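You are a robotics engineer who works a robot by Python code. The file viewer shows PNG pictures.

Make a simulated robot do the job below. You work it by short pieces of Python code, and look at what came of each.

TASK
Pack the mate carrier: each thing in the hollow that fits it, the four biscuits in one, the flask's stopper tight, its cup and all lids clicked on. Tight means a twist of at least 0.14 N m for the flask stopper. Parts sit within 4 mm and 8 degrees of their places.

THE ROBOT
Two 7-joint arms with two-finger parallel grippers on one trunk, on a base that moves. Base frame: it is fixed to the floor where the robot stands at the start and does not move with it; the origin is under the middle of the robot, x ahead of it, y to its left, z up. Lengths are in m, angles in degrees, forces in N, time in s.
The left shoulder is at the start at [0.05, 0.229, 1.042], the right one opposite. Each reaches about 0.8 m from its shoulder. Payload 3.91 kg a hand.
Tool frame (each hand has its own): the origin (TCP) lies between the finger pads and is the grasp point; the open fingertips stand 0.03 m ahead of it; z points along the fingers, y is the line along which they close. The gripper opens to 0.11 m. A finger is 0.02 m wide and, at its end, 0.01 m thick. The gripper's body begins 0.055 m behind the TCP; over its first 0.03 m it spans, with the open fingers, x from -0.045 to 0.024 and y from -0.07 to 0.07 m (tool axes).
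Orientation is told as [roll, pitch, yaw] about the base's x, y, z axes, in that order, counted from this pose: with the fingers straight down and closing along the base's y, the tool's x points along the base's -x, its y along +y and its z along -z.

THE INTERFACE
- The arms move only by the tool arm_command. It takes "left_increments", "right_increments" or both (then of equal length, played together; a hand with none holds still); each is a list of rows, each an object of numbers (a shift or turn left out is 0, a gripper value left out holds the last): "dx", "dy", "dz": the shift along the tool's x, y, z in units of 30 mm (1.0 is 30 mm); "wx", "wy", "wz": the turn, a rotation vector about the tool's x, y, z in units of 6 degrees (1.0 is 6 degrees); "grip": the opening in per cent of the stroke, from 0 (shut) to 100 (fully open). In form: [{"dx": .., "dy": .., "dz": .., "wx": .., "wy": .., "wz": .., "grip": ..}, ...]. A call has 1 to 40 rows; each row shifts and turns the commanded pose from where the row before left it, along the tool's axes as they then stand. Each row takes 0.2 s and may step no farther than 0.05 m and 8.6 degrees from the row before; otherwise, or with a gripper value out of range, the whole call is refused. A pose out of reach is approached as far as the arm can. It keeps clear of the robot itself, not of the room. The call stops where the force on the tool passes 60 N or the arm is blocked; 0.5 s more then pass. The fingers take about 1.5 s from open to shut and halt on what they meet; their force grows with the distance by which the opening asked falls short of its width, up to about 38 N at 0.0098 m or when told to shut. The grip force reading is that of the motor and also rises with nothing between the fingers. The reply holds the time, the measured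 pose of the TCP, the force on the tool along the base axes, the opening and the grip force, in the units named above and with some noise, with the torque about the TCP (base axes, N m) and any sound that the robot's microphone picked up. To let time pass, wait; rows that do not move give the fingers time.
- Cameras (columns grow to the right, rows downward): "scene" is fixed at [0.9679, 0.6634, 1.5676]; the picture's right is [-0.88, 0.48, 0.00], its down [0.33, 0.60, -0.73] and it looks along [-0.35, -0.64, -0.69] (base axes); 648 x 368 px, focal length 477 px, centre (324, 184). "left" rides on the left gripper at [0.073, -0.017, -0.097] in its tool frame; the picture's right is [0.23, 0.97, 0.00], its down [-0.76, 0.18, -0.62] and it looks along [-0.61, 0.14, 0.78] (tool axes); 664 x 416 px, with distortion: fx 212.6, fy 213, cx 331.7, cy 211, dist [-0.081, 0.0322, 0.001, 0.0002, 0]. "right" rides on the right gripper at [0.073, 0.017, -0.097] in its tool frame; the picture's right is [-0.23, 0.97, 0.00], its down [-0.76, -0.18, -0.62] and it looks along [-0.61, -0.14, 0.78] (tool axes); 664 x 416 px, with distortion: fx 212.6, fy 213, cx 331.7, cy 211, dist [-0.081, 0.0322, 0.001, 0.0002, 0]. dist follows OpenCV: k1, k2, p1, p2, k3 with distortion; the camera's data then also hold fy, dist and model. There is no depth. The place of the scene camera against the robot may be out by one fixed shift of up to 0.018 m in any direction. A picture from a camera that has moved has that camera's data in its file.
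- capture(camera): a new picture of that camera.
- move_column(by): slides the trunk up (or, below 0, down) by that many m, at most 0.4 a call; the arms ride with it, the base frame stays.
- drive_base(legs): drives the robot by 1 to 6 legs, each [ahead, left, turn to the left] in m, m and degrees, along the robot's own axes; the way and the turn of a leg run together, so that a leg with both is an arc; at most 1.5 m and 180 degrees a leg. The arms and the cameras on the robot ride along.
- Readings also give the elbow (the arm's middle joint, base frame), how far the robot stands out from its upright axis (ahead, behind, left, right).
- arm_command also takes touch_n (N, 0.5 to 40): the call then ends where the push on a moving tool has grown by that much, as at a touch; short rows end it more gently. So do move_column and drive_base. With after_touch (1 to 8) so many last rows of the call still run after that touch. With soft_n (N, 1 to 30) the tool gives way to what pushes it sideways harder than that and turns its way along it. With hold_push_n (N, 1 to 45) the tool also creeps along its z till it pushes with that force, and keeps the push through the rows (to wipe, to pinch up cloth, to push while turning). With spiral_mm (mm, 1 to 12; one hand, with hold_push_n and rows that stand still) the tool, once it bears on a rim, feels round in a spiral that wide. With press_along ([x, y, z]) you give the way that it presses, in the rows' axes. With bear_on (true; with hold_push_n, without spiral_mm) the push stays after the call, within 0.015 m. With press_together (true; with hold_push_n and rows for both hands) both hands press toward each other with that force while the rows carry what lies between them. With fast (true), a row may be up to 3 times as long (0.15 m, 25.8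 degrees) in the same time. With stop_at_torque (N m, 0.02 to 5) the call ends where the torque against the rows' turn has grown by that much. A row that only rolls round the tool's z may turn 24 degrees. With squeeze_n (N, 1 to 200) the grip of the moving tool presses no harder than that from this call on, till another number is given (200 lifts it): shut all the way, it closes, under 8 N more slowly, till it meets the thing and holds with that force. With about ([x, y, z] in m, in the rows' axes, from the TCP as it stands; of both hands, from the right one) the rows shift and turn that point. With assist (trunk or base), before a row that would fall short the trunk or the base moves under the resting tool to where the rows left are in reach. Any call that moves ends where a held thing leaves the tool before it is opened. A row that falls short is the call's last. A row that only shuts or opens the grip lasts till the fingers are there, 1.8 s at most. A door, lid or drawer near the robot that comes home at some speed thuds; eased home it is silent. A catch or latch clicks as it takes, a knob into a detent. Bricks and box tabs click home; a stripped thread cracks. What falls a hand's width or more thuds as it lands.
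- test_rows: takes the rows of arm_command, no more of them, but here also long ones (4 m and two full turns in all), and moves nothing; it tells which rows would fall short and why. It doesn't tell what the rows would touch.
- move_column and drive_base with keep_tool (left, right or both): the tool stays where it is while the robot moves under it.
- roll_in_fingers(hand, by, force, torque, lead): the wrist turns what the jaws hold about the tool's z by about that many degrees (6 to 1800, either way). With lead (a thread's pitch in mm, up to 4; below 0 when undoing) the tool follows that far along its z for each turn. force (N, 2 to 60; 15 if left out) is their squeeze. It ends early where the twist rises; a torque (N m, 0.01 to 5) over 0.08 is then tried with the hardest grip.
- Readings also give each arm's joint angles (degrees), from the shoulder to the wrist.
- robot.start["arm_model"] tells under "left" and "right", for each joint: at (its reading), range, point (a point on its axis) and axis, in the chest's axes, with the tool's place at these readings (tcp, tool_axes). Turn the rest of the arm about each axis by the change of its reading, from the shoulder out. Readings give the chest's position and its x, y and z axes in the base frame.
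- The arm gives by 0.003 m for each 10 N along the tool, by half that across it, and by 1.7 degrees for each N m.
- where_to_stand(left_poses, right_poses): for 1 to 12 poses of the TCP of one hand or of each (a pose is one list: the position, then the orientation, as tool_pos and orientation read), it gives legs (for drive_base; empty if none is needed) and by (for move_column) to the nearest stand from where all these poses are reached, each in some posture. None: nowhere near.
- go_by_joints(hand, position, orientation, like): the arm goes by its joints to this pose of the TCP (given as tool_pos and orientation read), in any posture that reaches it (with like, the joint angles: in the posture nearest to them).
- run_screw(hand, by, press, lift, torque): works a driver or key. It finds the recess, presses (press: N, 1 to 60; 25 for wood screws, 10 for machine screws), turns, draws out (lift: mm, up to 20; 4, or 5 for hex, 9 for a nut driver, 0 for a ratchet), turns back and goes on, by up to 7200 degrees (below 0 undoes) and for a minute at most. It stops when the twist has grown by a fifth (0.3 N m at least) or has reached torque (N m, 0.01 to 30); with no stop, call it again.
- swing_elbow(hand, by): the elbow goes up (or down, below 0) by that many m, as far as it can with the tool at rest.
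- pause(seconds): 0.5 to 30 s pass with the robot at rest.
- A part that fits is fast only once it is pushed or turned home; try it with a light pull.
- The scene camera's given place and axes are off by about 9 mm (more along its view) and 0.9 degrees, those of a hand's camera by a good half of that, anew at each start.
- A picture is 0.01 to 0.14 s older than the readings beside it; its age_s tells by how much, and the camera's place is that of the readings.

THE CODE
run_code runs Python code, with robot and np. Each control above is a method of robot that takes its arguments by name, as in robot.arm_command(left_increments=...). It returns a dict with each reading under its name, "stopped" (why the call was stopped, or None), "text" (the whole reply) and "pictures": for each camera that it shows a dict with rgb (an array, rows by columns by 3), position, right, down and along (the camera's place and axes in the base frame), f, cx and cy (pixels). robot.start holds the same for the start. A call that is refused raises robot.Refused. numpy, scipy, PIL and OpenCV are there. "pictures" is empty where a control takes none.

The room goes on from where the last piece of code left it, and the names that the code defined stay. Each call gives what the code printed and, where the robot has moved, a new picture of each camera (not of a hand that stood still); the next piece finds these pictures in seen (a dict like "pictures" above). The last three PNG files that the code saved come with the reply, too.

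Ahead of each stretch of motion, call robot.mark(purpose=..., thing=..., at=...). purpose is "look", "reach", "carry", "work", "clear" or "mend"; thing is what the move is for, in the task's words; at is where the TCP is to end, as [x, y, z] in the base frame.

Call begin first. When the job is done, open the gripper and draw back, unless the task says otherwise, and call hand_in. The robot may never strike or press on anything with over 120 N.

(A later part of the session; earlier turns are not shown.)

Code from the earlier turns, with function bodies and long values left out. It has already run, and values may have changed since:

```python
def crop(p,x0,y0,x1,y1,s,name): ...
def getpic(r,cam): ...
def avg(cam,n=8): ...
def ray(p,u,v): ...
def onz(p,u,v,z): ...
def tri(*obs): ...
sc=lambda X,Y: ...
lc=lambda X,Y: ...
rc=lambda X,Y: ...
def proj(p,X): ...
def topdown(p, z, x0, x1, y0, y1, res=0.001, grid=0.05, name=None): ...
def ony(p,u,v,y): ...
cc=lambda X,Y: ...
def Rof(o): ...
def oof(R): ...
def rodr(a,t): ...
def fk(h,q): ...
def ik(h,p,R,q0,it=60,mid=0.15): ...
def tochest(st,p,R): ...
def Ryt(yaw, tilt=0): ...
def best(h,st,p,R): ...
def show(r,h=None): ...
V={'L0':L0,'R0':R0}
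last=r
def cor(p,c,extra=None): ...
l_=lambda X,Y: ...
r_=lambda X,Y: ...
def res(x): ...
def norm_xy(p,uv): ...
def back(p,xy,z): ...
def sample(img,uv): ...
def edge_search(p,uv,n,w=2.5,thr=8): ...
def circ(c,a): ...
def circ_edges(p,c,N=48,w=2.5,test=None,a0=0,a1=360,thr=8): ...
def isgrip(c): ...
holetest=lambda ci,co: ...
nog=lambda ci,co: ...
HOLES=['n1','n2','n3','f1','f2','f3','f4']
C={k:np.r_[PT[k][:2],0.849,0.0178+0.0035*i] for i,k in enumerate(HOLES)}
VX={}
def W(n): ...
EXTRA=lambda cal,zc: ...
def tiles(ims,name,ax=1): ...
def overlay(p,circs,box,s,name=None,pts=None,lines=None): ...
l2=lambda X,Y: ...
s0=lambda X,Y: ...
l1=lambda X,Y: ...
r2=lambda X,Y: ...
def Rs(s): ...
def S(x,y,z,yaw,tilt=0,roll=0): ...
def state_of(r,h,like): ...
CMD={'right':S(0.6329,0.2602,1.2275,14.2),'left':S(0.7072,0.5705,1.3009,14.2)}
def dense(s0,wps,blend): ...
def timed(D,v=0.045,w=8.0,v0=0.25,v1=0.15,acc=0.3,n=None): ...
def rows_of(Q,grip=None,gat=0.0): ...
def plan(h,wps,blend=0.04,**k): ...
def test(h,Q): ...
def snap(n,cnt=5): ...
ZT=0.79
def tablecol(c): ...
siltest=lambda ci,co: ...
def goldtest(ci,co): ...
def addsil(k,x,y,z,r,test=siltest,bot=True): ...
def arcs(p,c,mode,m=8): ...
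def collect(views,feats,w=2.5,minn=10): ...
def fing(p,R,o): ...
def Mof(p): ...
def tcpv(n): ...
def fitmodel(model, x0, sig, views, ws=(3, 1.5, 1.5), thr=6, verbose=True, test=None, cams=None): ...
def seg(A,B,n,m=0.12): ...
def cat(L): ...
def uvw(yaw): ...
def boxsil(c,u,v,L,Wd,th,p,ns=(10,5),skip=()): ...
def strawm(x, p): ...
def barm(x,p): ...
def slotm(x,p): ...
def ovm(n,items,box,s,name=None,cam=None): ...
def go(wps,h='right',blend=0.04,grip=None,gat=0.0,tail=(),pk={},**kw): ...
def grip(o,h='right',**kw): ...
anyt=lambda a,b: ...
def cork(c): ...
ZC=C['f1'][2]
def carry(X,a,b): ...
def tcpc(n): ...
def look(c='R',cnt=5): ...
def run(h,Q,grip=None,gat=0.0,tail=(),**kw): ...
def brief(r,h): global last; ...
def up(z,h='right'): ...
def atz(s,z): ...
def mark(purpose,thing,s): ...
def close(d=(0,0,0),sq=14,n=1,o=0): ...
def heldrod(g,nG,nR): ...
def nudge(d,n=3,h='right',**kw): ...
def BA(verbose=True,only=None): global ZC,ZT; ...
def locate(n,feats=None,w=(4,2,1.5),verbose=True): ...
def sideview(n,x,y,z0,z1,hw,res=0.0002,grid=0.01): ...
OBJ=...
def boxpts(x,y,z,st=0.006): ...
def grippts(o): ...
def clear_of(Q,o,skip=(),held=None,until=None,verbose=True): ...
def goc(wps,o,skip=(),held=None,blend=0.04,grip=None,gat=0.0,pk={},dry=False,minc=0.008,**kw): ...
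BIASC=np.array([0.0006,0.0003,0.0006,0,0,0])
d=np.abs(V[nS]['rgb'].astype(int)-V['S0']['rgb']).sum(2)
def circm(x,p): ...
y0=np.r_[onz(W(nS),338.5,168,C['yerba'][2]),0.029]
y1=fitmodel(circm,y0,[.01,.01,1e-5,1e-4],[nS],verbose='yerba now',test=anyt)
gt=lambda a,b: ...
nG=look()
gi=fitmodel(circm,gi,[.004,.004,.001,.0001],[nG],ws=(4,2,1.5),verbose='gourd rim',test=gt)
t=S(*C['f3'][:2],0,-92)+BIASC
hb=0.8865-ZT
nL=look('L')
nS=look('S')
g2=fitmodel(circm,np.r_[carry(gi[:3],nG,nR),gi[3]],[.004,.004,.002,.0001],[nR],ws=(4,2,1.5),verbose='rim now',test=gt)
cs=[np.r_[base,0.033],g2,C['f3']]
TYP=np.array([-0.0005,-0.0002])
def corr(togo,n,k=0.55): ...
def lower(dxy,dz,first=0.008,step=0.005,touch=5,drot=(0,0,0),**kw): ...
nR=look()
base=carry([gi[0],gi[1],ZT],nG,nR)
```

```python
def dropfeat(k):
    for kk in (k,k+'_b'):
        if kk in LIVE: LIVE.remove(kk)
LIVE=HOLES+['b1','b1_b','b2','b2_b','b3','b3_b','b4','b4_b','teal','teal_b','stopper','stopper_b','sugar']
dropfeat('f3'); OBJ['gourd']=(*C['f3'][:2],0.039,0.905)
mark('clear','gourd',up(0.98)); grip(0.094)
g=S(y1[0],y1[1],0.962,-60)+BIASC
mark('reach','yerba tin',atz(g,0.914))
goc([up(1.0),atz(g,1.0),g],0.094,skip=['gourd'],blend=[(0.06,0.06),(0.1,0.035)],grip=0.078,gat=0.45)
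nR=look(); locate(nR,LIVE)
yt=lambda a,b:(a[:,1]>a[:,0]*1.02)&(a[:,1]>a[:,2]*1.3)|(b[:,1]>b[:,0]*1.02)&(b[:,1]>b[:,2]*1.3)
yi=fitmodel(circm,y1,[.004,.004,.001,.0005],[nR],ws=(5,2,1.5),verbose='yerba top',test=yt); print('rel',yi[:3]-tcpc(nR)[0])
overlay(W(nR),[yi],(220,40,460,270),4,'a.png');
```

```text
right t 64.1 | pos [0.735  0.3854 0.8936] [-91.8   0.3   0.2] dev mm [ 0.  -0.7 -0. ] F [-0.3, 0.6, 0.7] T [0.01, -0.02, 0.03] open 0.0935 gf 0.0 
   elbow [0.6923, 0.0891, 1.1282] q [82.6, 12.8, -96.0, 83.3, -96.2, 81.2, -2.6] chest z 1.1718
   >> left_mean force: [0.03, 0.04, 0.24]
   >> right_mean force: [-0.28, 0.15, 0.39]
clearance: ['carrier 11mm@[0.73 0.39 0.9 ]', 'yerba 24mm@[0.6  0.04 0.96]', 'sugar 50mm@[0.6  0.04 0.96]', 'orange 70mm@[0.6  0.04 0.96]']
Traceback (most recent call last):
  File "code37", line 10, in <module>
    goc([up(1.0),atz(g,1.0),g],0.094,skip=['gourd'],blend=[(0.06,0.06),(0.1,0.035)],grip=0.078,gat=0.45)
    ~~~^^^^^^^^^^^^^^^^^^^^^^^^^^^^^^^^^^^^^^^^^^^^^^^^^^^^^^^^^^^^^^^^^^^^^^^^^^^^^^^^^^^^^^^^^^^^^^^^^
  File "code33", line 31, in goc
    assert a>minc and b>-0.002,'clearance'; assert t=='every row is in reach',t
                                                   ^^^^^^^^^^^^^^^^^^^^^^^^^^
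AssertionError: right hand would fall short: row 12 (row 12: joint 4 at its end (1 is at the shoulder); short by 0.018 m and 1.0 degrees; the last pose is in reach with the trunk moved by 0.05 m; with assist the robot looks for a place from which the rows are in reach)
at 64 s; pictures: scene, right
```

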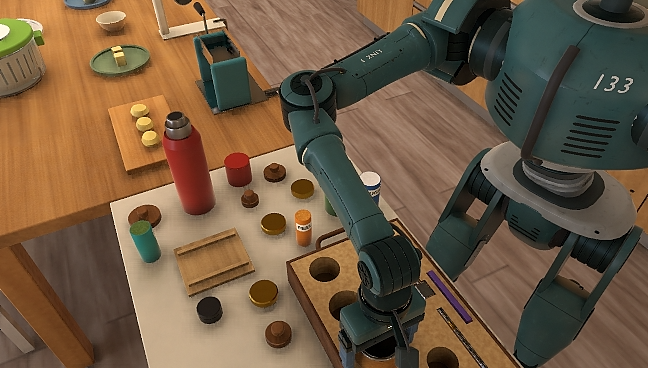

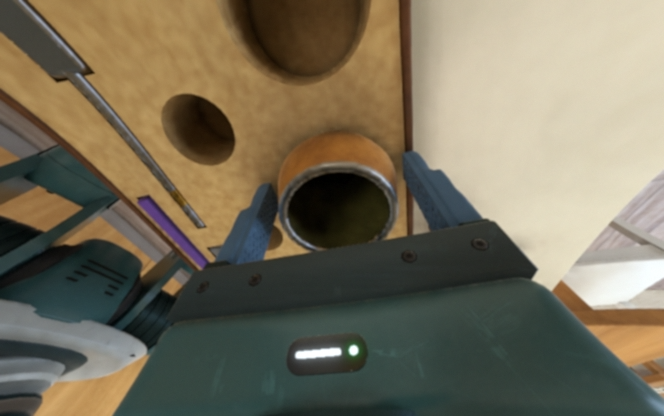

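```python
def GP(x,y,z,yaw,tilt=0,d=0.0):
    s=S(x,y,z,yaw,tilt); s[:3]-=d*Rs(s)[:,2]; return s+BIASC
def clear_of(Q,o,skip=(),held=None,until=None,verbose=True):
    P=grippts(o); best={}
    D=np.concatenate([np.linspace(a,b,4)[1:] for a,b in zip(Q[:-1],Q[1:])])
    for s in D:
        X=P@Rs(s).T+s[:3]
        if held: X=np.vstack([X,circ(np.r_[s[:3]+Rs(s)@held[1],held[0]],np.linspace(0,6.28,24))])
        for k,(x,y,r,z) in OBJ.items():
            if k in skip: continue
            a=np.hypot(X[:,0]-x,X[:,1]-y)-r; b=X[:,2]-z; d=np.where((a>0)&(b>0),np.hypot(a,b),np.maximum(a,b)).min()
            if d<best.get(k,(9,))[0]: best[k]=(d,s[:3])
        a=np.maximum(np.abs(X[:,0]-0.672)-0.125,np.abs(X[:,1]-0.355)-0.2); d=np.maximum(a,X[:,2]-ZC).min()
        a=np.maximum(np.abs(X[:,0]-0.665)-0.06,np.abs(X[:,1]-0.15)-0.03); d=min(d,np.maximum(a,X[:,2]-ZC+0.005).min())
        if d<best.get('carrier',(9,))[0]: best['carrier']=(d,s[:3])
    if verbose: print('clearance:',['%s %.0fmm@%s'%(k,v[0]*1e3,np.round(v[1],2)) for k,v in sorted(best.items(),key=lambda kv:kv[1][0])[:4]])
    return min(v[0] for k,v in best.items() if k!='carrier'),best['carrier'][0]
g=GP(y1[0],y1[1],0.900,-40,14,0.014)
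mark('reach','yerba tin',g)
goc([up(1.0),atz(g,1.0),atz(g,0.962)],0.094,skip=['gourd'],blend=[(0.06,0.06),(0.1,0.035)],grip=0.078,gat=0.45)
nR=look(); locate(nR,LIVE)
yt=lambda a,b:(a[:,1]>a[:,0]*1.02)&(a[:,1]>a[:,2]*1.3)|(b[:,1]>b[:,0]*1.02)&(b[:,1]>b[:,2]*1.3)
yi=fitmodel(circm,y1,[.004,.004,.001,.0005],[nR],ws=(5,2,1.5),verbose='yerba top',test=yt); print('rel',yi[:3]-tcpc(nR)[0])
overlay(W(nR),[yi],(220,40,460,270),4,'a.png');
```

```text
clearance: ['carrier 11mm@[0.73 0.39 0.9 ]', 'yerba 23mm@[0.61 0.04 0.96]', 'sugar 60mm@[0.61 0.04 0.96]', 'orange 73mm@[0.61 0.04 0.96]']
right t 67.2 | pos [0.6066 0.0332 0.9632] [-39.6  14.3  -0.5] dev mm [-0.1 -2.8  1.2] F [-0.4, 0.2, -0.2] T [0.02, 0.02, -0.02] open 0.0783 gf 0.1 
   elbow [0.4607, -0.2377, 1.1754] q [78.4, 93.7, -84.6, 136.2, -79.8, 83.3, -84.9] chest z 1.1719
R25 tcp by cam [0.6067 0.0335 0.9625] vs cmd [-0.  -2.6  0.5]
R25 located [0.6072 0.0325 0.9632] [ 0.02  1.11 -0.19 -0.92 -1.83 -2.77] f1:48/0.12 f2:10/0.11 b1:14/0.38 b2:23/0.28 b3_b:10/0.29 b4:22/0.24 b4_b:12/0.22 stopper:22/0.47 stopper_b:20/0.28 sugar:48/0.15
yerba top [0.6033 0.0382 0.9148 0.0297] sd [0.0002 0.0002 0.0009 0.0002] R25:52/0.38
rel [-0.0039  0.0056 -0.0485]
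at 67 s; pictures: scene, right, a.png
```

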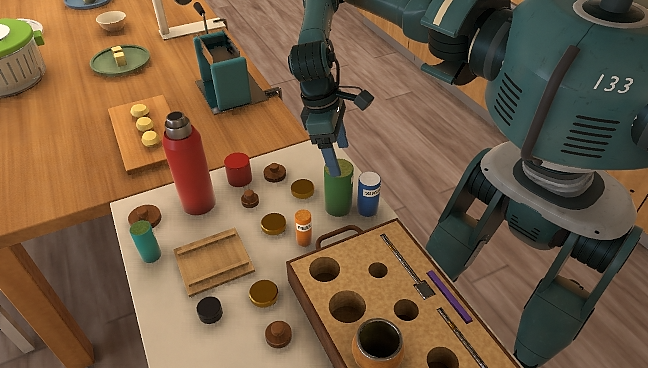

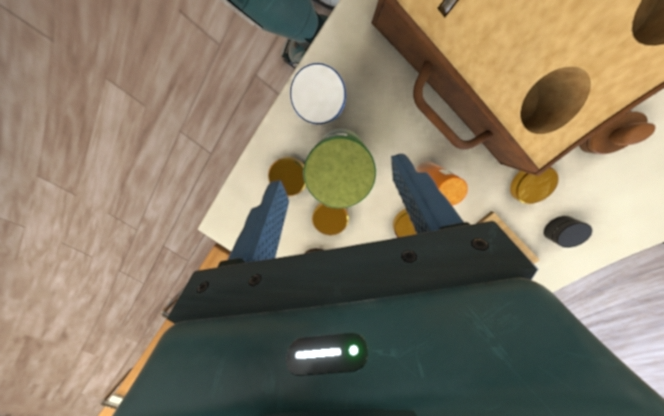

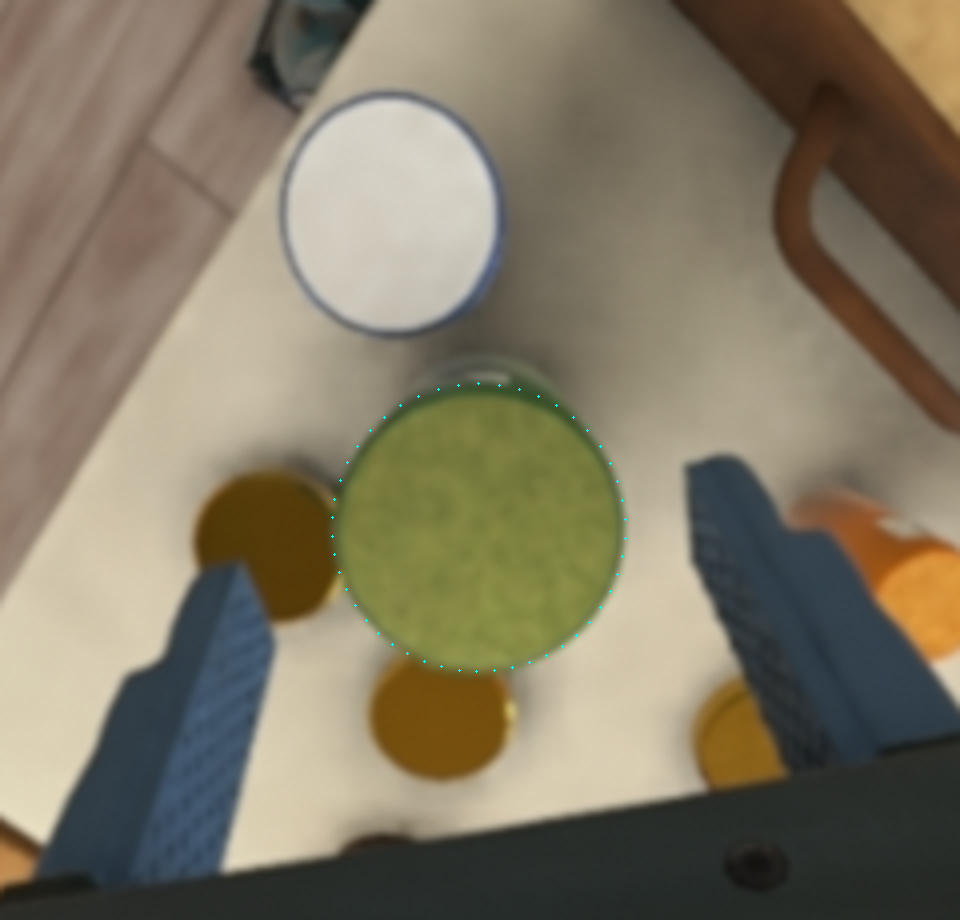

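```python
def descend_grip(g,n,o,skip,sq=25,k=0.4,v=0.02):
    dev=tcpc(n)[0][:2]-CMD['right'][:2]; t=g.copy(); t[:2]-=k*(dev-TYP)
    return goc([t],o,skip=skip,pk=dict(v=v,v0=0.4,v1=0.2,acc=0.4),tail=[{'dz':0},{'grip':0}],squeeze_n=sq)
def inhand(top,n,H):
    R=tcpc(n)[1]; ax=np.array([0,0,1.]); ax=ax-R[:,1]*(ax@R[:,1]); ax/=np.linalg.norm(ax)
    b=top[:3]-ax*H; p=tcpc(n)[0]; print('in hand top',np.round(R.T@(top[:3]-p)*1e3,1),'base',np.round(R.T@(b-p)*1e3,1)); return R.T@(top[:3]-p),R.T@(b-p)
def place_state(bt,xy,zbase,yaw,tilt,roll=0):
    s=S(0,0,0,yaw,tilt,roll); s[:3]=np.r_[xy[:2],zbase]-Rs(s+[0,0,0,0,0.2,0])@bt; return s+BIASC
descend_grip(g,nR,0.078,['yerba'])
nG=look(); locate(nG,LIVE)
yi=fitmodel(circm,yi,[.004,.004,.0005,.0003],[nG],ws=(4,2,1.5),verbose='yerba top',test=yt)
tt,bt=inhand(yi,nG,0.9143-ZT)
assert 0.05<last['right_opening']<0.062
t=place_state(bt,C['f2'],ZC+0.012,-40,14)
mark('carry','yerba tin',t-[0,0,0.062,0,0,0])
a=up(1.025); a[0]+=0.008
goc([a,atz(t,1.025),t],0.06,skip=['yerba'],held=(0.03,bt),blend=[(0.035,0.06),(0.08,0.04)],minc=0.006)
nR=look(); locate(nR,LIVE); nL=look('L'); VX[nL]=VX['L8']; nS=look('S')
def held_now(n): p,R=tcpc(n); return p+R@tt,p+R@bt
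top,base=held_now(nR); print('top',top,'base',base,'hole',C['f2'])
fitmodel(circm,np.r_[top,yi[3]],[.004,.004,.0005,.0003],[nR],ws=(3,1.5),verbose='top now',test=yt)
cs=[np.r_[base,0.0295],np.r_[top,0.0295],C['f2']]
def around(n,X,hw,s,cs):
    p=W(n); u,v=proj(p,X); return overlay(p,cs,(int(u-hw),int(v-hw),int(u-hw)+2*hw,int(v-hw)+2*hw),s)
overlay(W(nR),cs,(220,40,460,270),4,'a.png')
tiles([around(nL,(top+base)/2,50,8,cs),around(nS,(top+base)/2,50,8,cs)],'b.png')
```

```text
clearance: ['carrier 35mm@[0.61 0.04 0.91]', 'sugar 36mm@[0.61 0.04 0.91]', 'orange 58mm@[0.61 0.04 0.91]', 'b1 69mm@[0.61 0.04 0.91]']
right t 69.6 | pos [0.6076 0.0365 0.9147] [-39.7  14.3  -0.3] dev mm [ 1.3 -0.9  0.5] F [0.6, -0.8, 0.1] T [-0.02, -0.01, 0.0] open 0.0588 gf 22.5 
   elbow [0.4761, -0.2336, 1.1633] q [72.0, 91.0, -89.4, 134.4, -87.6, 75.4, -84.8] chest z 1.1719
   >> left_mean force: [0.0, -0.06, -0.06]
   >> right_mean force: [-0.09, 0.1, 0.04]
R26 tcp by cam [0.6073 0.036  0.912 ] vs cmd [ 1.  -1.3 -2.2]
R26 located [0.6075 0.0369 0.9135] [ 0.73  0.05 -1.66 -0.54 -1.4   0.37] f1:34/0.11 b1:13/0.36 b4:20/0.35 b4_b:12/0.47 stopper_b:20/0.30 sugar:48/0.18
yerba top [0.6042 0.0401 0.9146 0.0295] sd [0.0001 0.0002 0.0005 0.0001] R26:35/0.49
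in hand top [4.7 0.4 0. ] base [-23.7   0.4 111.8]
clearance: ['sugar 10mm@[0.61 0.04 0.92]', 'carrier 13mm@[0.74 0.29 0.98]', 'b1 24mm@[0.61 0.04 0.92]', 'gourd 26mm@[0.74 0.29 0.98]']
right t 72.3 | pos [0.7342 0.2874 0.9836] [-39.7  14.3  -0.3] dev mm [-1.4 -0.3  0.4] F [-0.3, 0.3, -3.4] T [-0.02, -0.01, -0.01] open 0.059 gf 22.8 
   elbow [0.6836, -0.032, 1.1563] q [86.5, 35.5, -86.2, 98.3, -79.9, 85.5, -63.7] chest z 1.172
R27 tcp by cam [0.7338 0.2868 0.983 ] vs cmd [-1.9 -0.9 -0.3]
R27 located [0.7341 0.288  0.9833] [ 1.12 -0.48 -0.72  0.12 -1.28 -0.03] n1:47/0.12 n2:48/0.12 f4:19/0.13 b1:22/0.21 b1_b:13/0.12 b2:11/0.15 b2_b:13/0.21 sugar:48/0.27
top [0.7308 0.2912 0.9845] base [0.731  0.2916 0.8692] hole [0.7319 0.2906 0.8565 0.0314]
top now [0.7312 0.2922 0.9845 0.0296] sd [0.0001 0.0002 0.0005 0.0001] R27:42/0.66
at 72 s; pictures: scene, right, a.png, b.png
```

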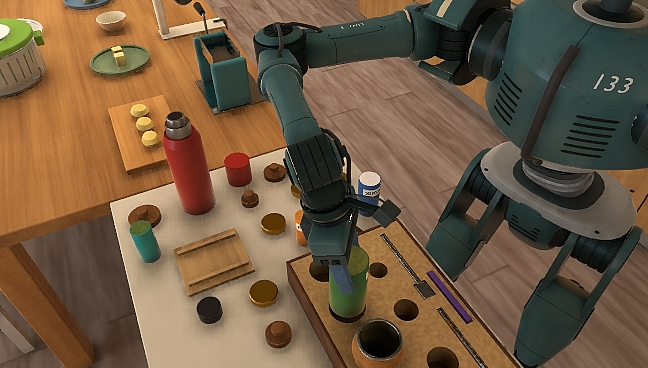

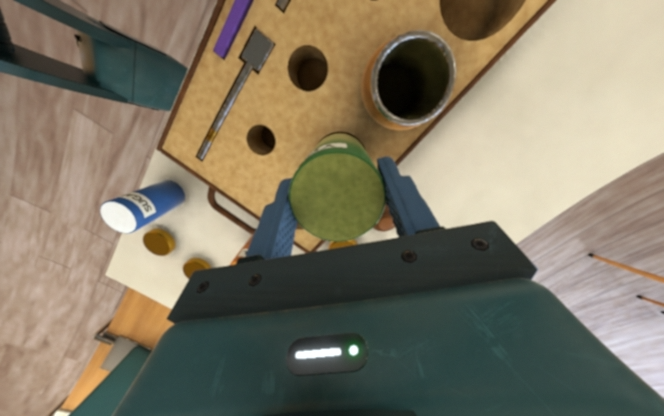

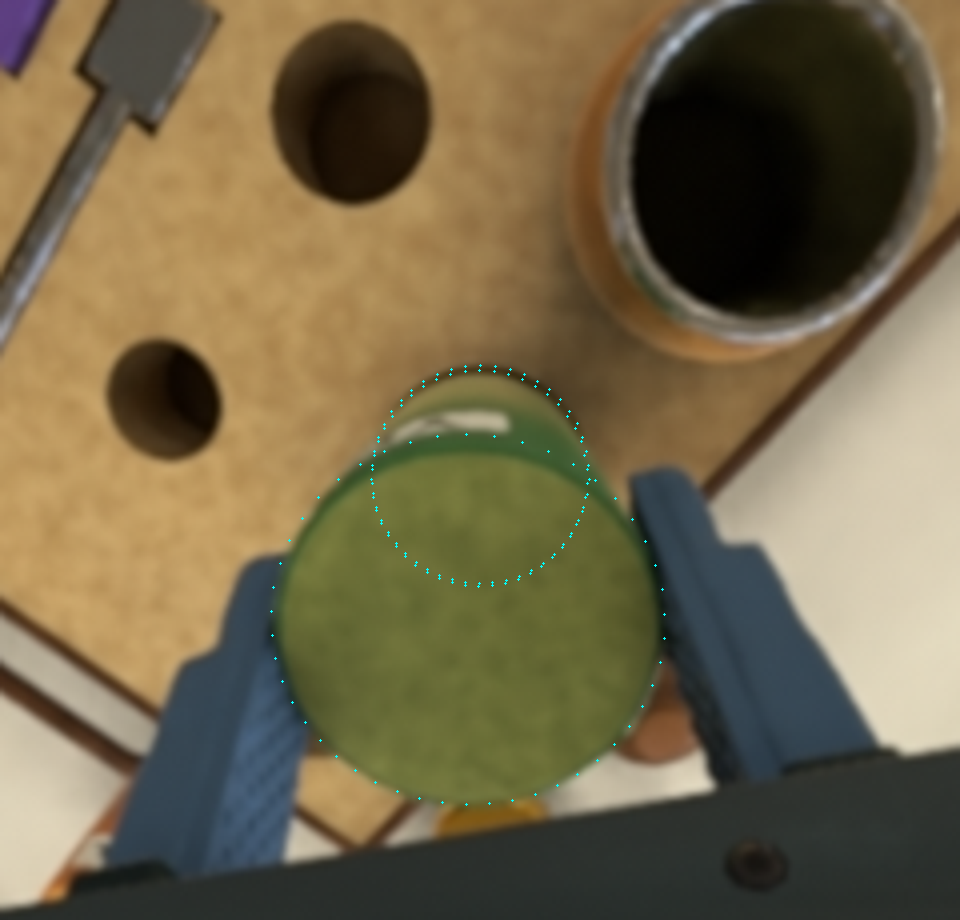

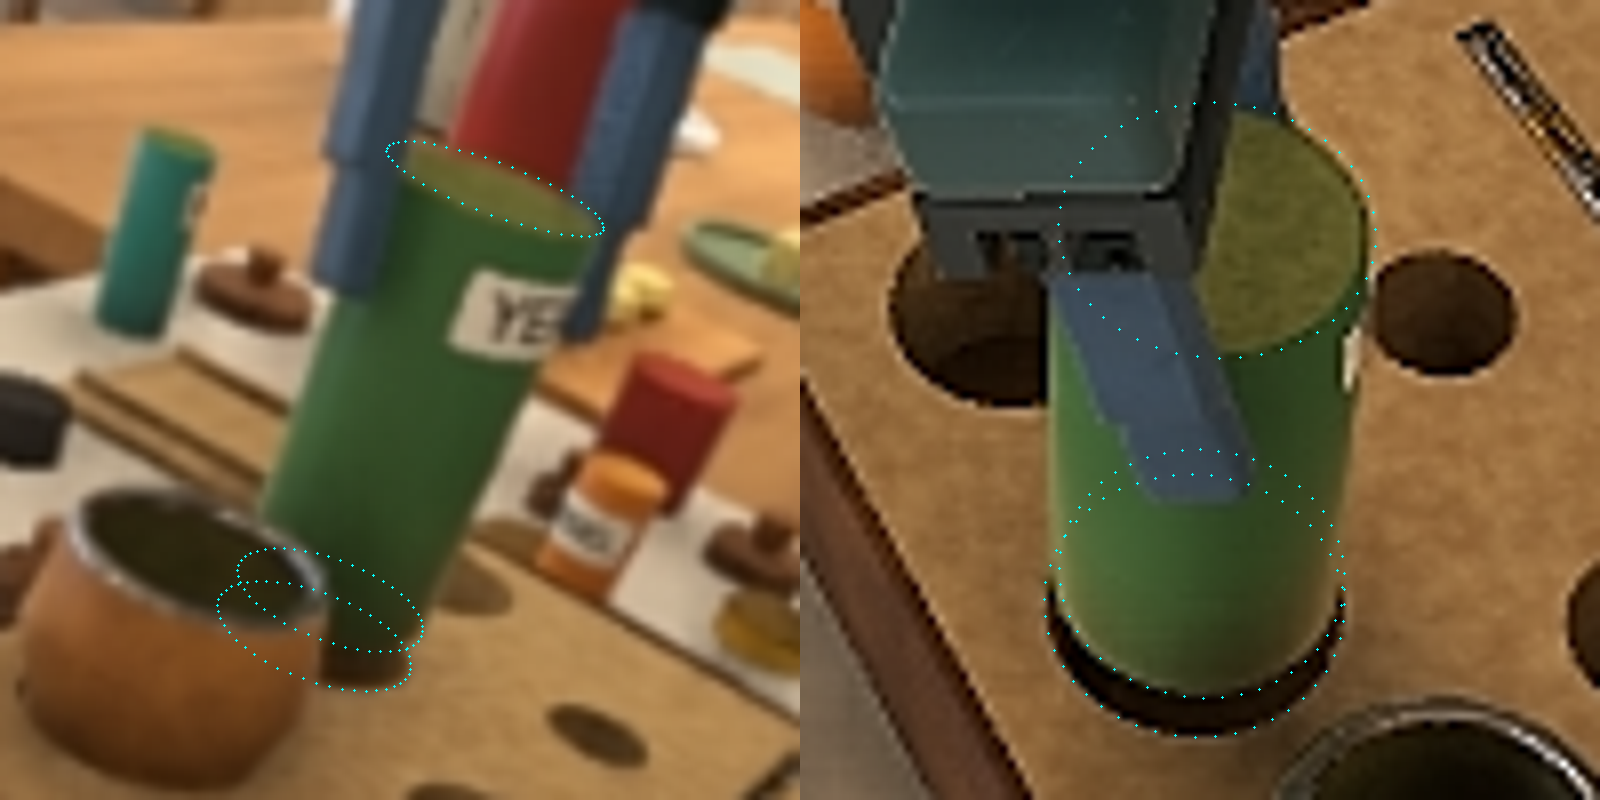

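```python
r=lower(corr([0.0003,-0.0004,0],nR),base[2]-(ZC-0.05)+0.003,touch=6)
nR=look(); dropfeat('f2'); locate(nR,LIVE); top,base=held_now(nR); print('base',base,'depth',ZC-base[2])
assert ZC-base[2]>0.047
OBJ['yerba']=(*C['f2'][:2],0.0295,0.922)
mark('clear','yerba tin',up(0.99)); grip(0.074)
g=GP(*C['sugar'][:2],0.875,-12,27,0.014)
Q=goc([up(1.0),atz(g,1.0)+[0.02,0,0,0,0,0],atz(g,0.94)],0.074,skip=['yerba'],blend=[(0.05,0.06),(0.1,0.05)],dry=True)
print(test('right',np.vstack([Q,np.linspace(Q[-1],g,4)[1:],np.linspace(g,atz(g,0.99)+[0.01,0,0,0,0,0],5)[1:]])))
```

```text
to go [ 0.3 -0.4  0. ] corr [-0.3 -0.1]
right t 75.8 | pos [0.7351 0.2864 0.9214] [-39.7  14.4  -0.2] dev mm [-0.3 -1.2  3.9] F [-1.6, 1.0, -2.0] T [0.03, 0.07, -0.01] open 0.059 gf 22.8 
   elbow [0.6786, -0.0267, 1.126] q [80.4, 35.1, -89.0, 96.7, -85.3, 80.1, -65.9] chest z 1.1719
   >> stopped in row 14 (right hand): the force on the tool changed by as much as was asked; the commanded pose now lies on the row's line, as far along as the tool got
R28 tcp by cam [0.7345 0.2879 0.9213] vs cmd [-0.9  0.4 -0.2]
R28 located [0.735  0.2873 0.9217] [ 0.07  0.84 -0.03 -1.01 -0.48 -2.06] n1:46/0.09 n2:48/0.10 b1:22/0.20 b2:15/0.18 sugar:48/0.18
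base [0.7316 0.291  0.8076] depth 0.048879637358371975
right t 76.3 | pos [0.7361 0.2872 0.9226] [-39.8  14.4  -0.2] dev mm [ 0.7 -0.4  1.1] F [0.5, 1.1, -1.1] T [0.0, -0.03, 0.04] open 0.0737 gf 0.0 
   elbow [0.6804, -0.0303, 1.126] q [80.4, 35.2, -89.0, 96.5, -85.2, 80.1, -66.1] chest z 1.172
   >> left_mean force: [-0.03, 0.04, -0.14]
   >> right_mean force: [-0.49, 0.46, -0.62]
clearance: ['gourd 15mm@[0.74 0.29 0.93]', 'sugar 22mm@[0.56 0.07 0.94]', 'carrier 37mm@[0.74 0.29 0.93]', 'b1 103mm@[0.56 0.07 0.94]']
12 every row is in reach
every row is in reach
at 76 s; pictures: scene, right
```

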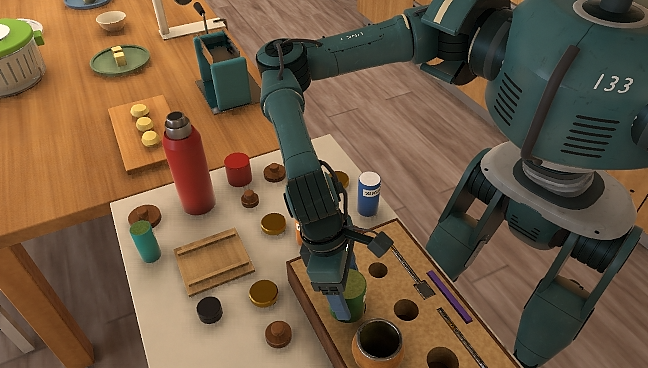

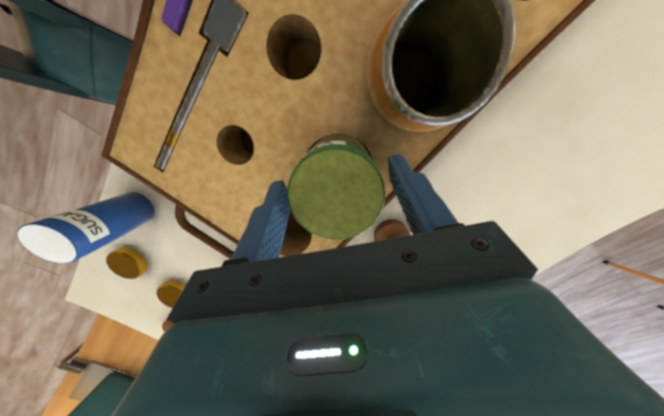

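```python
mark('reach','sugar tin',g)
run('right',Q,grip=0.064,gat=0.5)
nR=look(); locate(nR,[k for k in LIVE if k!='sugar']); nS=look('S')
wt=lambda a,b:(a.min(1)>150)&(np.ptp(a,axis=1)<22)|(b.min(1)>150)&(np.ptp(b,axis=1)<22)
si=fitmodel(circm,C['sugar'],[.004,.004,.0005,.0003],[nR],ws=(3,2,1.5),verbose='sugar top',test=wt); print('shift',si-C['sugar'])
C['yerbaT']=fitmodel(circm,np.r_[C['f2'][:2],0.922,0.029],[.004,.004,.0005,.0003],[nS],ws=(2,1.5),verbose='yerba in place',test=anyt)
overlay(W(nR),[si],(220,40,460,270),4,'a.png');
```

```text
right t 79.1 | pos [0.5608 0.0744 0.9388] [-11.8  27.2  -0.2] dev mm [ 1.8  0.7 -1.2] F [0.4, -0.6, 0.4] T [-0.02, 0.0, 0.0] open 0.064 gf 0.1 
   elbow [0.5245, -0.2151, 1.1521] q [73.3, 81.3, -87.4, 135.6, -74.8, 86.8, -101.4] chest z 1.1713
R29 tcp by cam [0.5606 0.0742 0.9374] vs cmd [ 1.6  0.6 -2.6]
R29 located [0.5611 0.0742 0.9376] [-0.02  0.4  -0.16 -0.55  1.27 -0.59] n1:48/0.11 n2:11/0.13
sugar top [0.5518 0.0747 0.8904 0.0212] sd [0.0001 0.0001 0.0005 0.0001] R29:60/0.11
shift [-0.0003 -0.     -0.0001 -0.0003]
yerba in place [0.7317 0.2895 0.922  0.0292] sd [0.0003 0.0003 0.0005 0.0001] S13:58/0.40
at 79 s; pictures: scene, right, a.png
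```

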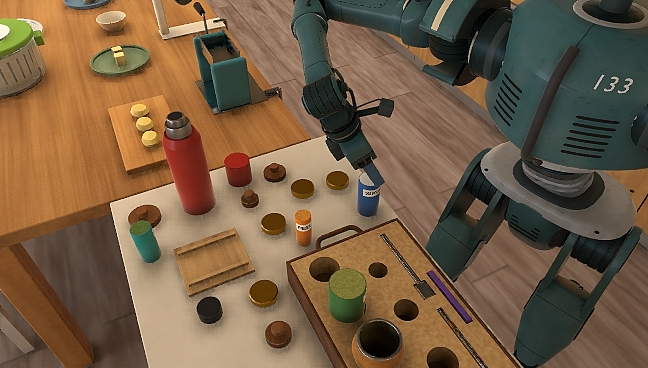

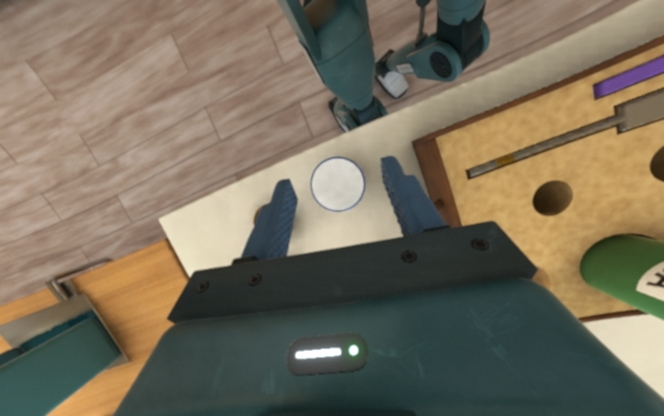

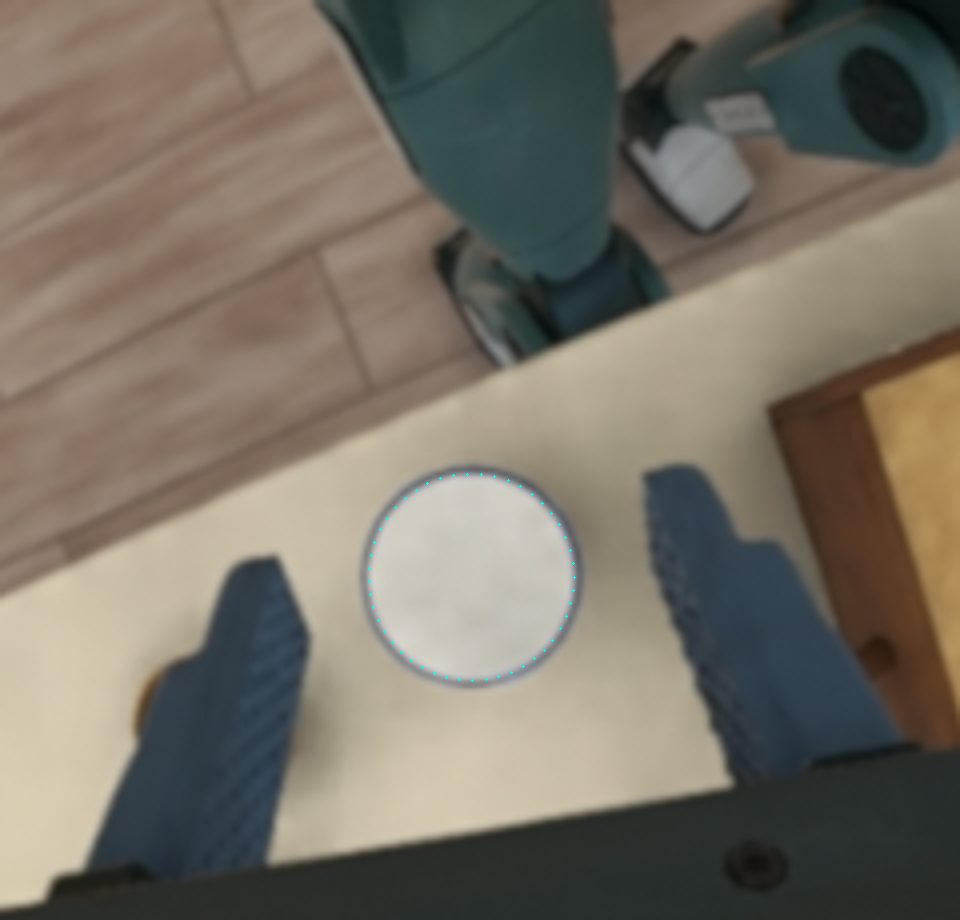

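```python
descend_grip(g,nR,0.064,['sugar'])
dropfeat('sugar'); nG=look(); locate(nG,LIVE)
si=fitmodel(circm,si,[.004,.004,.0005,.0001],[nG],ws=(4,2,1.5),verbose='sugar top',test=wt)
tt,bt=inhand(si,nG,0.8905-ZT)
assert 0.038<last['right_opening']<0.048
t=place_state(bt,C['n3'],ZC+0.012,0,27)
clear_of(np.array([t,t-[0,0,0.062,0,0,0]]),0.06,['sugar'])
mark('carry','sugar tin',t-[0,0,0.062,0,0,0])
a=up(0.995); a[0]+=0.008
goc([a,atz(t,0.995),t],0.046,skip=['sugar'],held=(0.023,bt),blend=[(0.035,0.06),(0.08,0.035)],minc=0.006)
nR=look(); locate(nR,LIVE); nL=look('L'); VX[nL]=VX['L8']; nS=look('S')
top,base=held_now(nR); print('top',top,'base',base,'hole',C['n3'])
fitmodel(circm,np.r_[top,si[3]],[.004,.004,.0005,.0001],[nR],ws=(3,1.5),verbose='top now',test=wt)
cs=[np.r_[base,0.0225],np.r_[top,0.0225],C['n3']]
overlay(W(nR),cs,(220,40,460,270),4,'a.png')
tiles([around(nL,(top+base)/2,50,8,cs),around(nS,top,50,8,cs)],'b.png')
```

```text
clearance: ['carrier 29mm@[0.56 0.07 0.89]', 'b1 60mm@[0.56 0.07 0.89]', 'orange 78mm@[0.56 0.07 0.89]', 'b2 113mm@[0.56 0.07 0.89]']
right t 81.3 | pos [0.5582 0.0732 0.8861] [-11.8  27.2  -0.2] dev mm [ 0.2 -0.2 -2. ] F [-0.4, -0.3, 0.3] T [0.0, -0.02, 0.03] open 0.0457 gf 22.2 
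   elbow [0.53, -0.2103, 1.1398] q [66.4, 79.3, -91.6, 132.7, -83.1, 80.1, -103.7] chest z 1.1713
   >> left_mean force: [-0.16, -0.14, -0.08]
   >> right_mean force: [0.08, 0.17, -0.07]
R30 tcp by cam [0.5585 0.0727 0.8869] vs cmd [ 0.5 -0.6 -1.2]
R30 located [0.5583 0.0725 0.8867] [-0.03 -0.19  0.15 -0.57 -1.96 -2.03] n1:35/0.13 f1:20/0.19 b1:17/0.09
sugar top [0.5519 0.0741 0.891  0.0213] sd [0.0001 0.0001 0.0005 0.0001] R30:30/0.28
in hand top [ 7.9  0.3 -0.8] base [-34.    0.3  80.6]
clearance: ['carrier 5mm@[0.66 0.44 0.89]', 'gourd 17mm@[0.66 0.44 0.89]', 'yerba 57mm@[0.66 0.44 0.89]', 'lidT 188mm@[0.66 0.44 0.89]']
clearance: ['carrier 13mm@[0.66 0.44 0.96]', 'gourd 31mm@[0.65 0.4  0.99]', 'b1 57mm@[0.56 0.07 0.9 ]', 'yerba 61mm@[0.63 0.33 1.  ]']
right t 84.6 | pos [0.661  0.4416 0.9575] [-0.  27.1 -0.1] dev mm [ 0.6 -2.1  1.3] F [0.3, -0.3, -1.2] T [-0.03, -0.02, 0.0] open 0.0457 gf 22.4 
   elbow [0.6833, 0.1451, 1.1316] q [82.5, 1.9, -87.4, 69.0, -71.1, 93.5, -98.1] chest z 1.1697
R31 tcp by cam [0.6623 0.4421 0.957 ] vs cmd [ 1.9 -1.6  0.8]
R31 located [0.6619 0.4431 0.9568] [ 0.86 -0.4   0.03  1.29  0.15 -1.15] n1:48/0.08 n2:45/0.10 f1:27/0.09 b1:22/0.27 b1_b:21/0.34 b2:22/0.25 b2_b:20/0.76 b3:12/0.23 b3_b:11/0.32
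top [0.6553 0.4433 0.9611] base [0.6556 0.4434 0.8696] hole [0.6532 0.4437 0.8565 0.0243]
top now [0.6554 0.4433 0.9616 0.0214] sd [0.0001 0.0001 0.0004 0.0001] R31:32/0.16
at 85 s; pictures: scene, right, a.png, b.png
```

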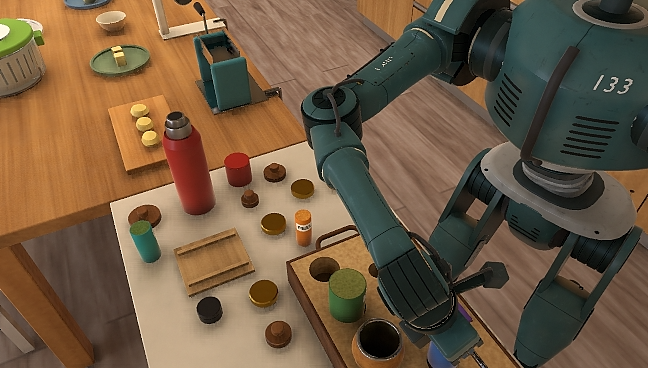

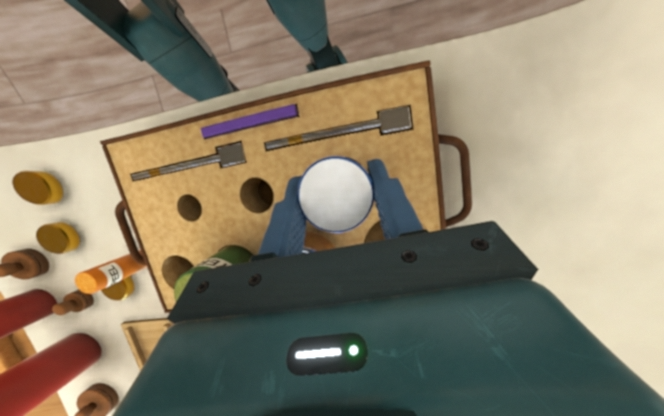

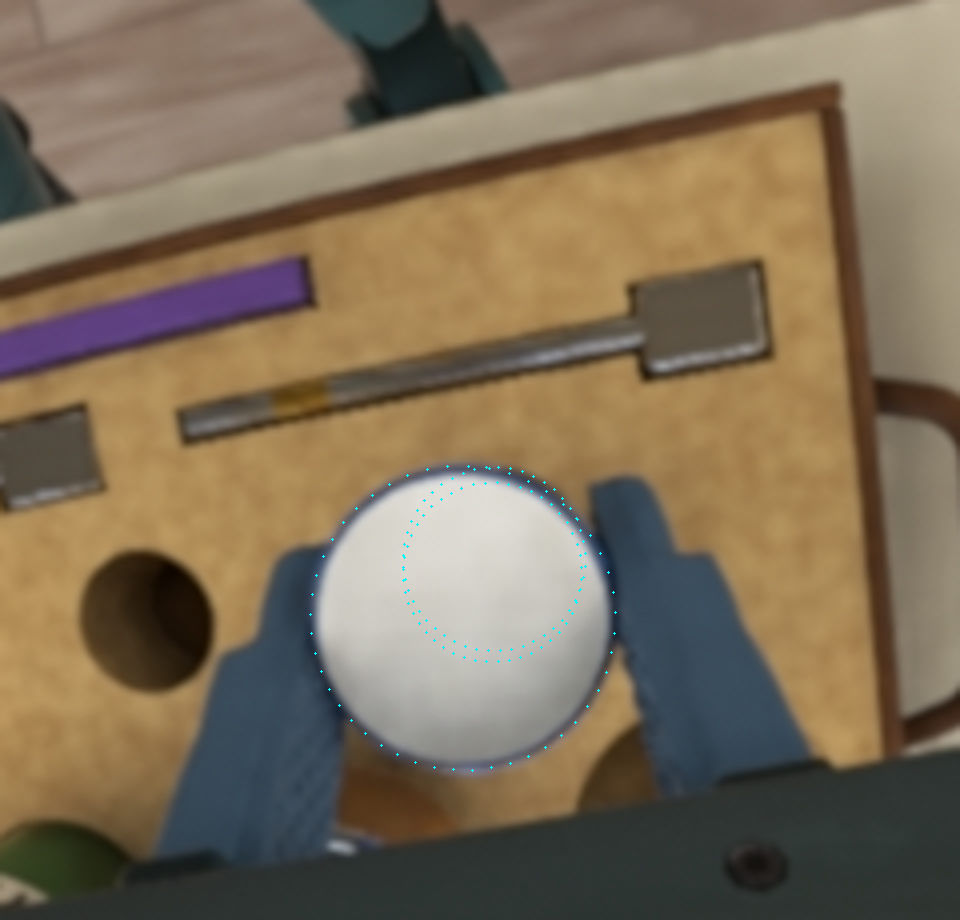

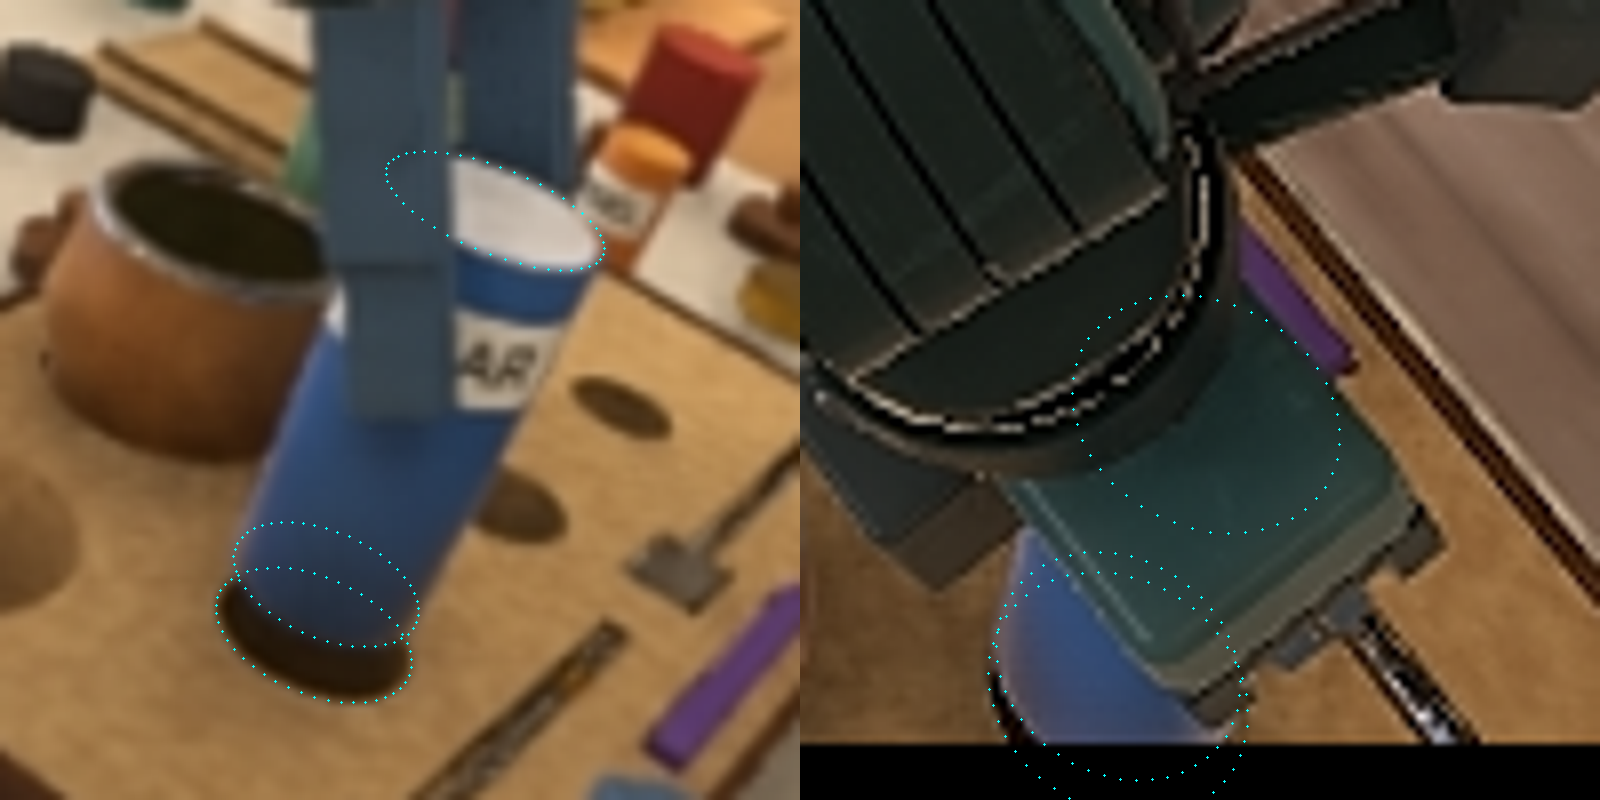

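```python
r=lower(corr(C['n3'][:3]-base,nR),base[2]-(ZC-0.05)+0.003,touch=6)
nR=look(); dropfeat('n3'); locate(nR,LIVE); top,base=held_now(nR); print('base',base,'depth',ZC-base[2])
assert ZC-base[2]>0.047
OBJ['sugar']=(*C['n3'][:2],0.0225,0.898)
mark('clear','sugar tin',up(0.97)); grip(0.058)
def cylm(x,p):
    # silhouette of an upright cylinder: x,y,ztop,r,zbottom
    a0,a1=arcs(p,np.array(x[:4]),'far',4); b0,b1=arcs(p,np.array(x[:4]),'near',6)
    a=np.radians(np.linspace(a0,a1,24)); b=np.radians(np.linspace(b0,b1,16))
    out=[(circ(x[:4],a),np.stack([-np.sin(a),np.cos(a),0*a],1)),(circ([x[0],x[1],x[4],x[3]],b),np.stack([-np.sin(b),np.cos(b),0*b],1))]
    for t in np.radians([a0-4,a1+4]):
        A=circ(x[:4],np.array([t]))[0]; out.append(seg(A,np.r_[A[:2],x[4]],12))
    return cat(out)
oi=fitmodel(cylm,[0.7114,0.0860,0.877,0.0155,ZT],[.003,.003,.003,.001,1e-5],['S0','R3','L0','L1','R2','R5','R10'],ws=(2.5,1.5,1.2),verbose='orange')
tiles([ovm('R3',[(cylm,oi)],(170,100,250,180),7),ovm('S0',[(cylm,oi)],(265,190,345,270),7)],'a.png')
```

```text
to go [ -2.4   0.3 -13.1] corr [-1.3  0. ]
right t 88.2 | pos [0.6591 0.4427 0.8956] [ 0.1 27.1 -0.1] dev mm [ 0.  -1.1  5.5] F [-0.1, 0.5, 0.6] T [-0.04, 0.07, -0.01] open 0.0457 gf 21.8 
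   elbow [0.6741, 0.1536, 1.0976] q [76.9, 0.8, -90.7, 66.2, -75.0, 88.9, -101.5] chest z 1.1697
   >> stopped in row 14 (right hand): the force on the tool changed by as much as was asked; the commanded pose now lies on the row's line, as far along as the tool got
R32 tcp by cam [0.6585 0.4439 0.8952] vs cmd [-0.6  0.2 -0.5]
R32 located [0.6587 0.4438 0.8949] [ 0.03  0.28  0.29  0.69 -0.67 -2.07] n1:48/0.11 n2:48/0.12 f1:26/0.11 b2_b:11/0.35 b3:11/0.61
base [0.6522 0.4441 0.8078] depth 0.048716504290522766
right t 88.7 | pos [0.6591 0.4427 0.8955] [ 0.1 27.  -0.1] dev mm [ 0.  -1.1 -0.1] F [-0.3, -0.7, -0.1] T [-0.01, 0.01, 0.01] open 0.0584 gf 0.0 
   elbow [0.6741, 0.1536, 1.0976] q [76.9, 0.8, -90.7, 66.2, -75.0, 89.0, -101.6] chest z 1.1697
   >> left_mean force: [0.14, 0.1, 0.08]
   >> right_mean force: [-0.07, -0.05, 0.29]
orange [0.7116 0.0867 0.8763 0.0153 0.799 ] sd [0.0001 0.0001 0.0001 0.0001 0.    ] S0:61/0.41 R3:58/0.41 L0:60/0.34 L1:59/0.40 R2:54/0.36 R5:43/0.51 R10:28/0.41
at 89 s; pictures: scene, right, a.png
```

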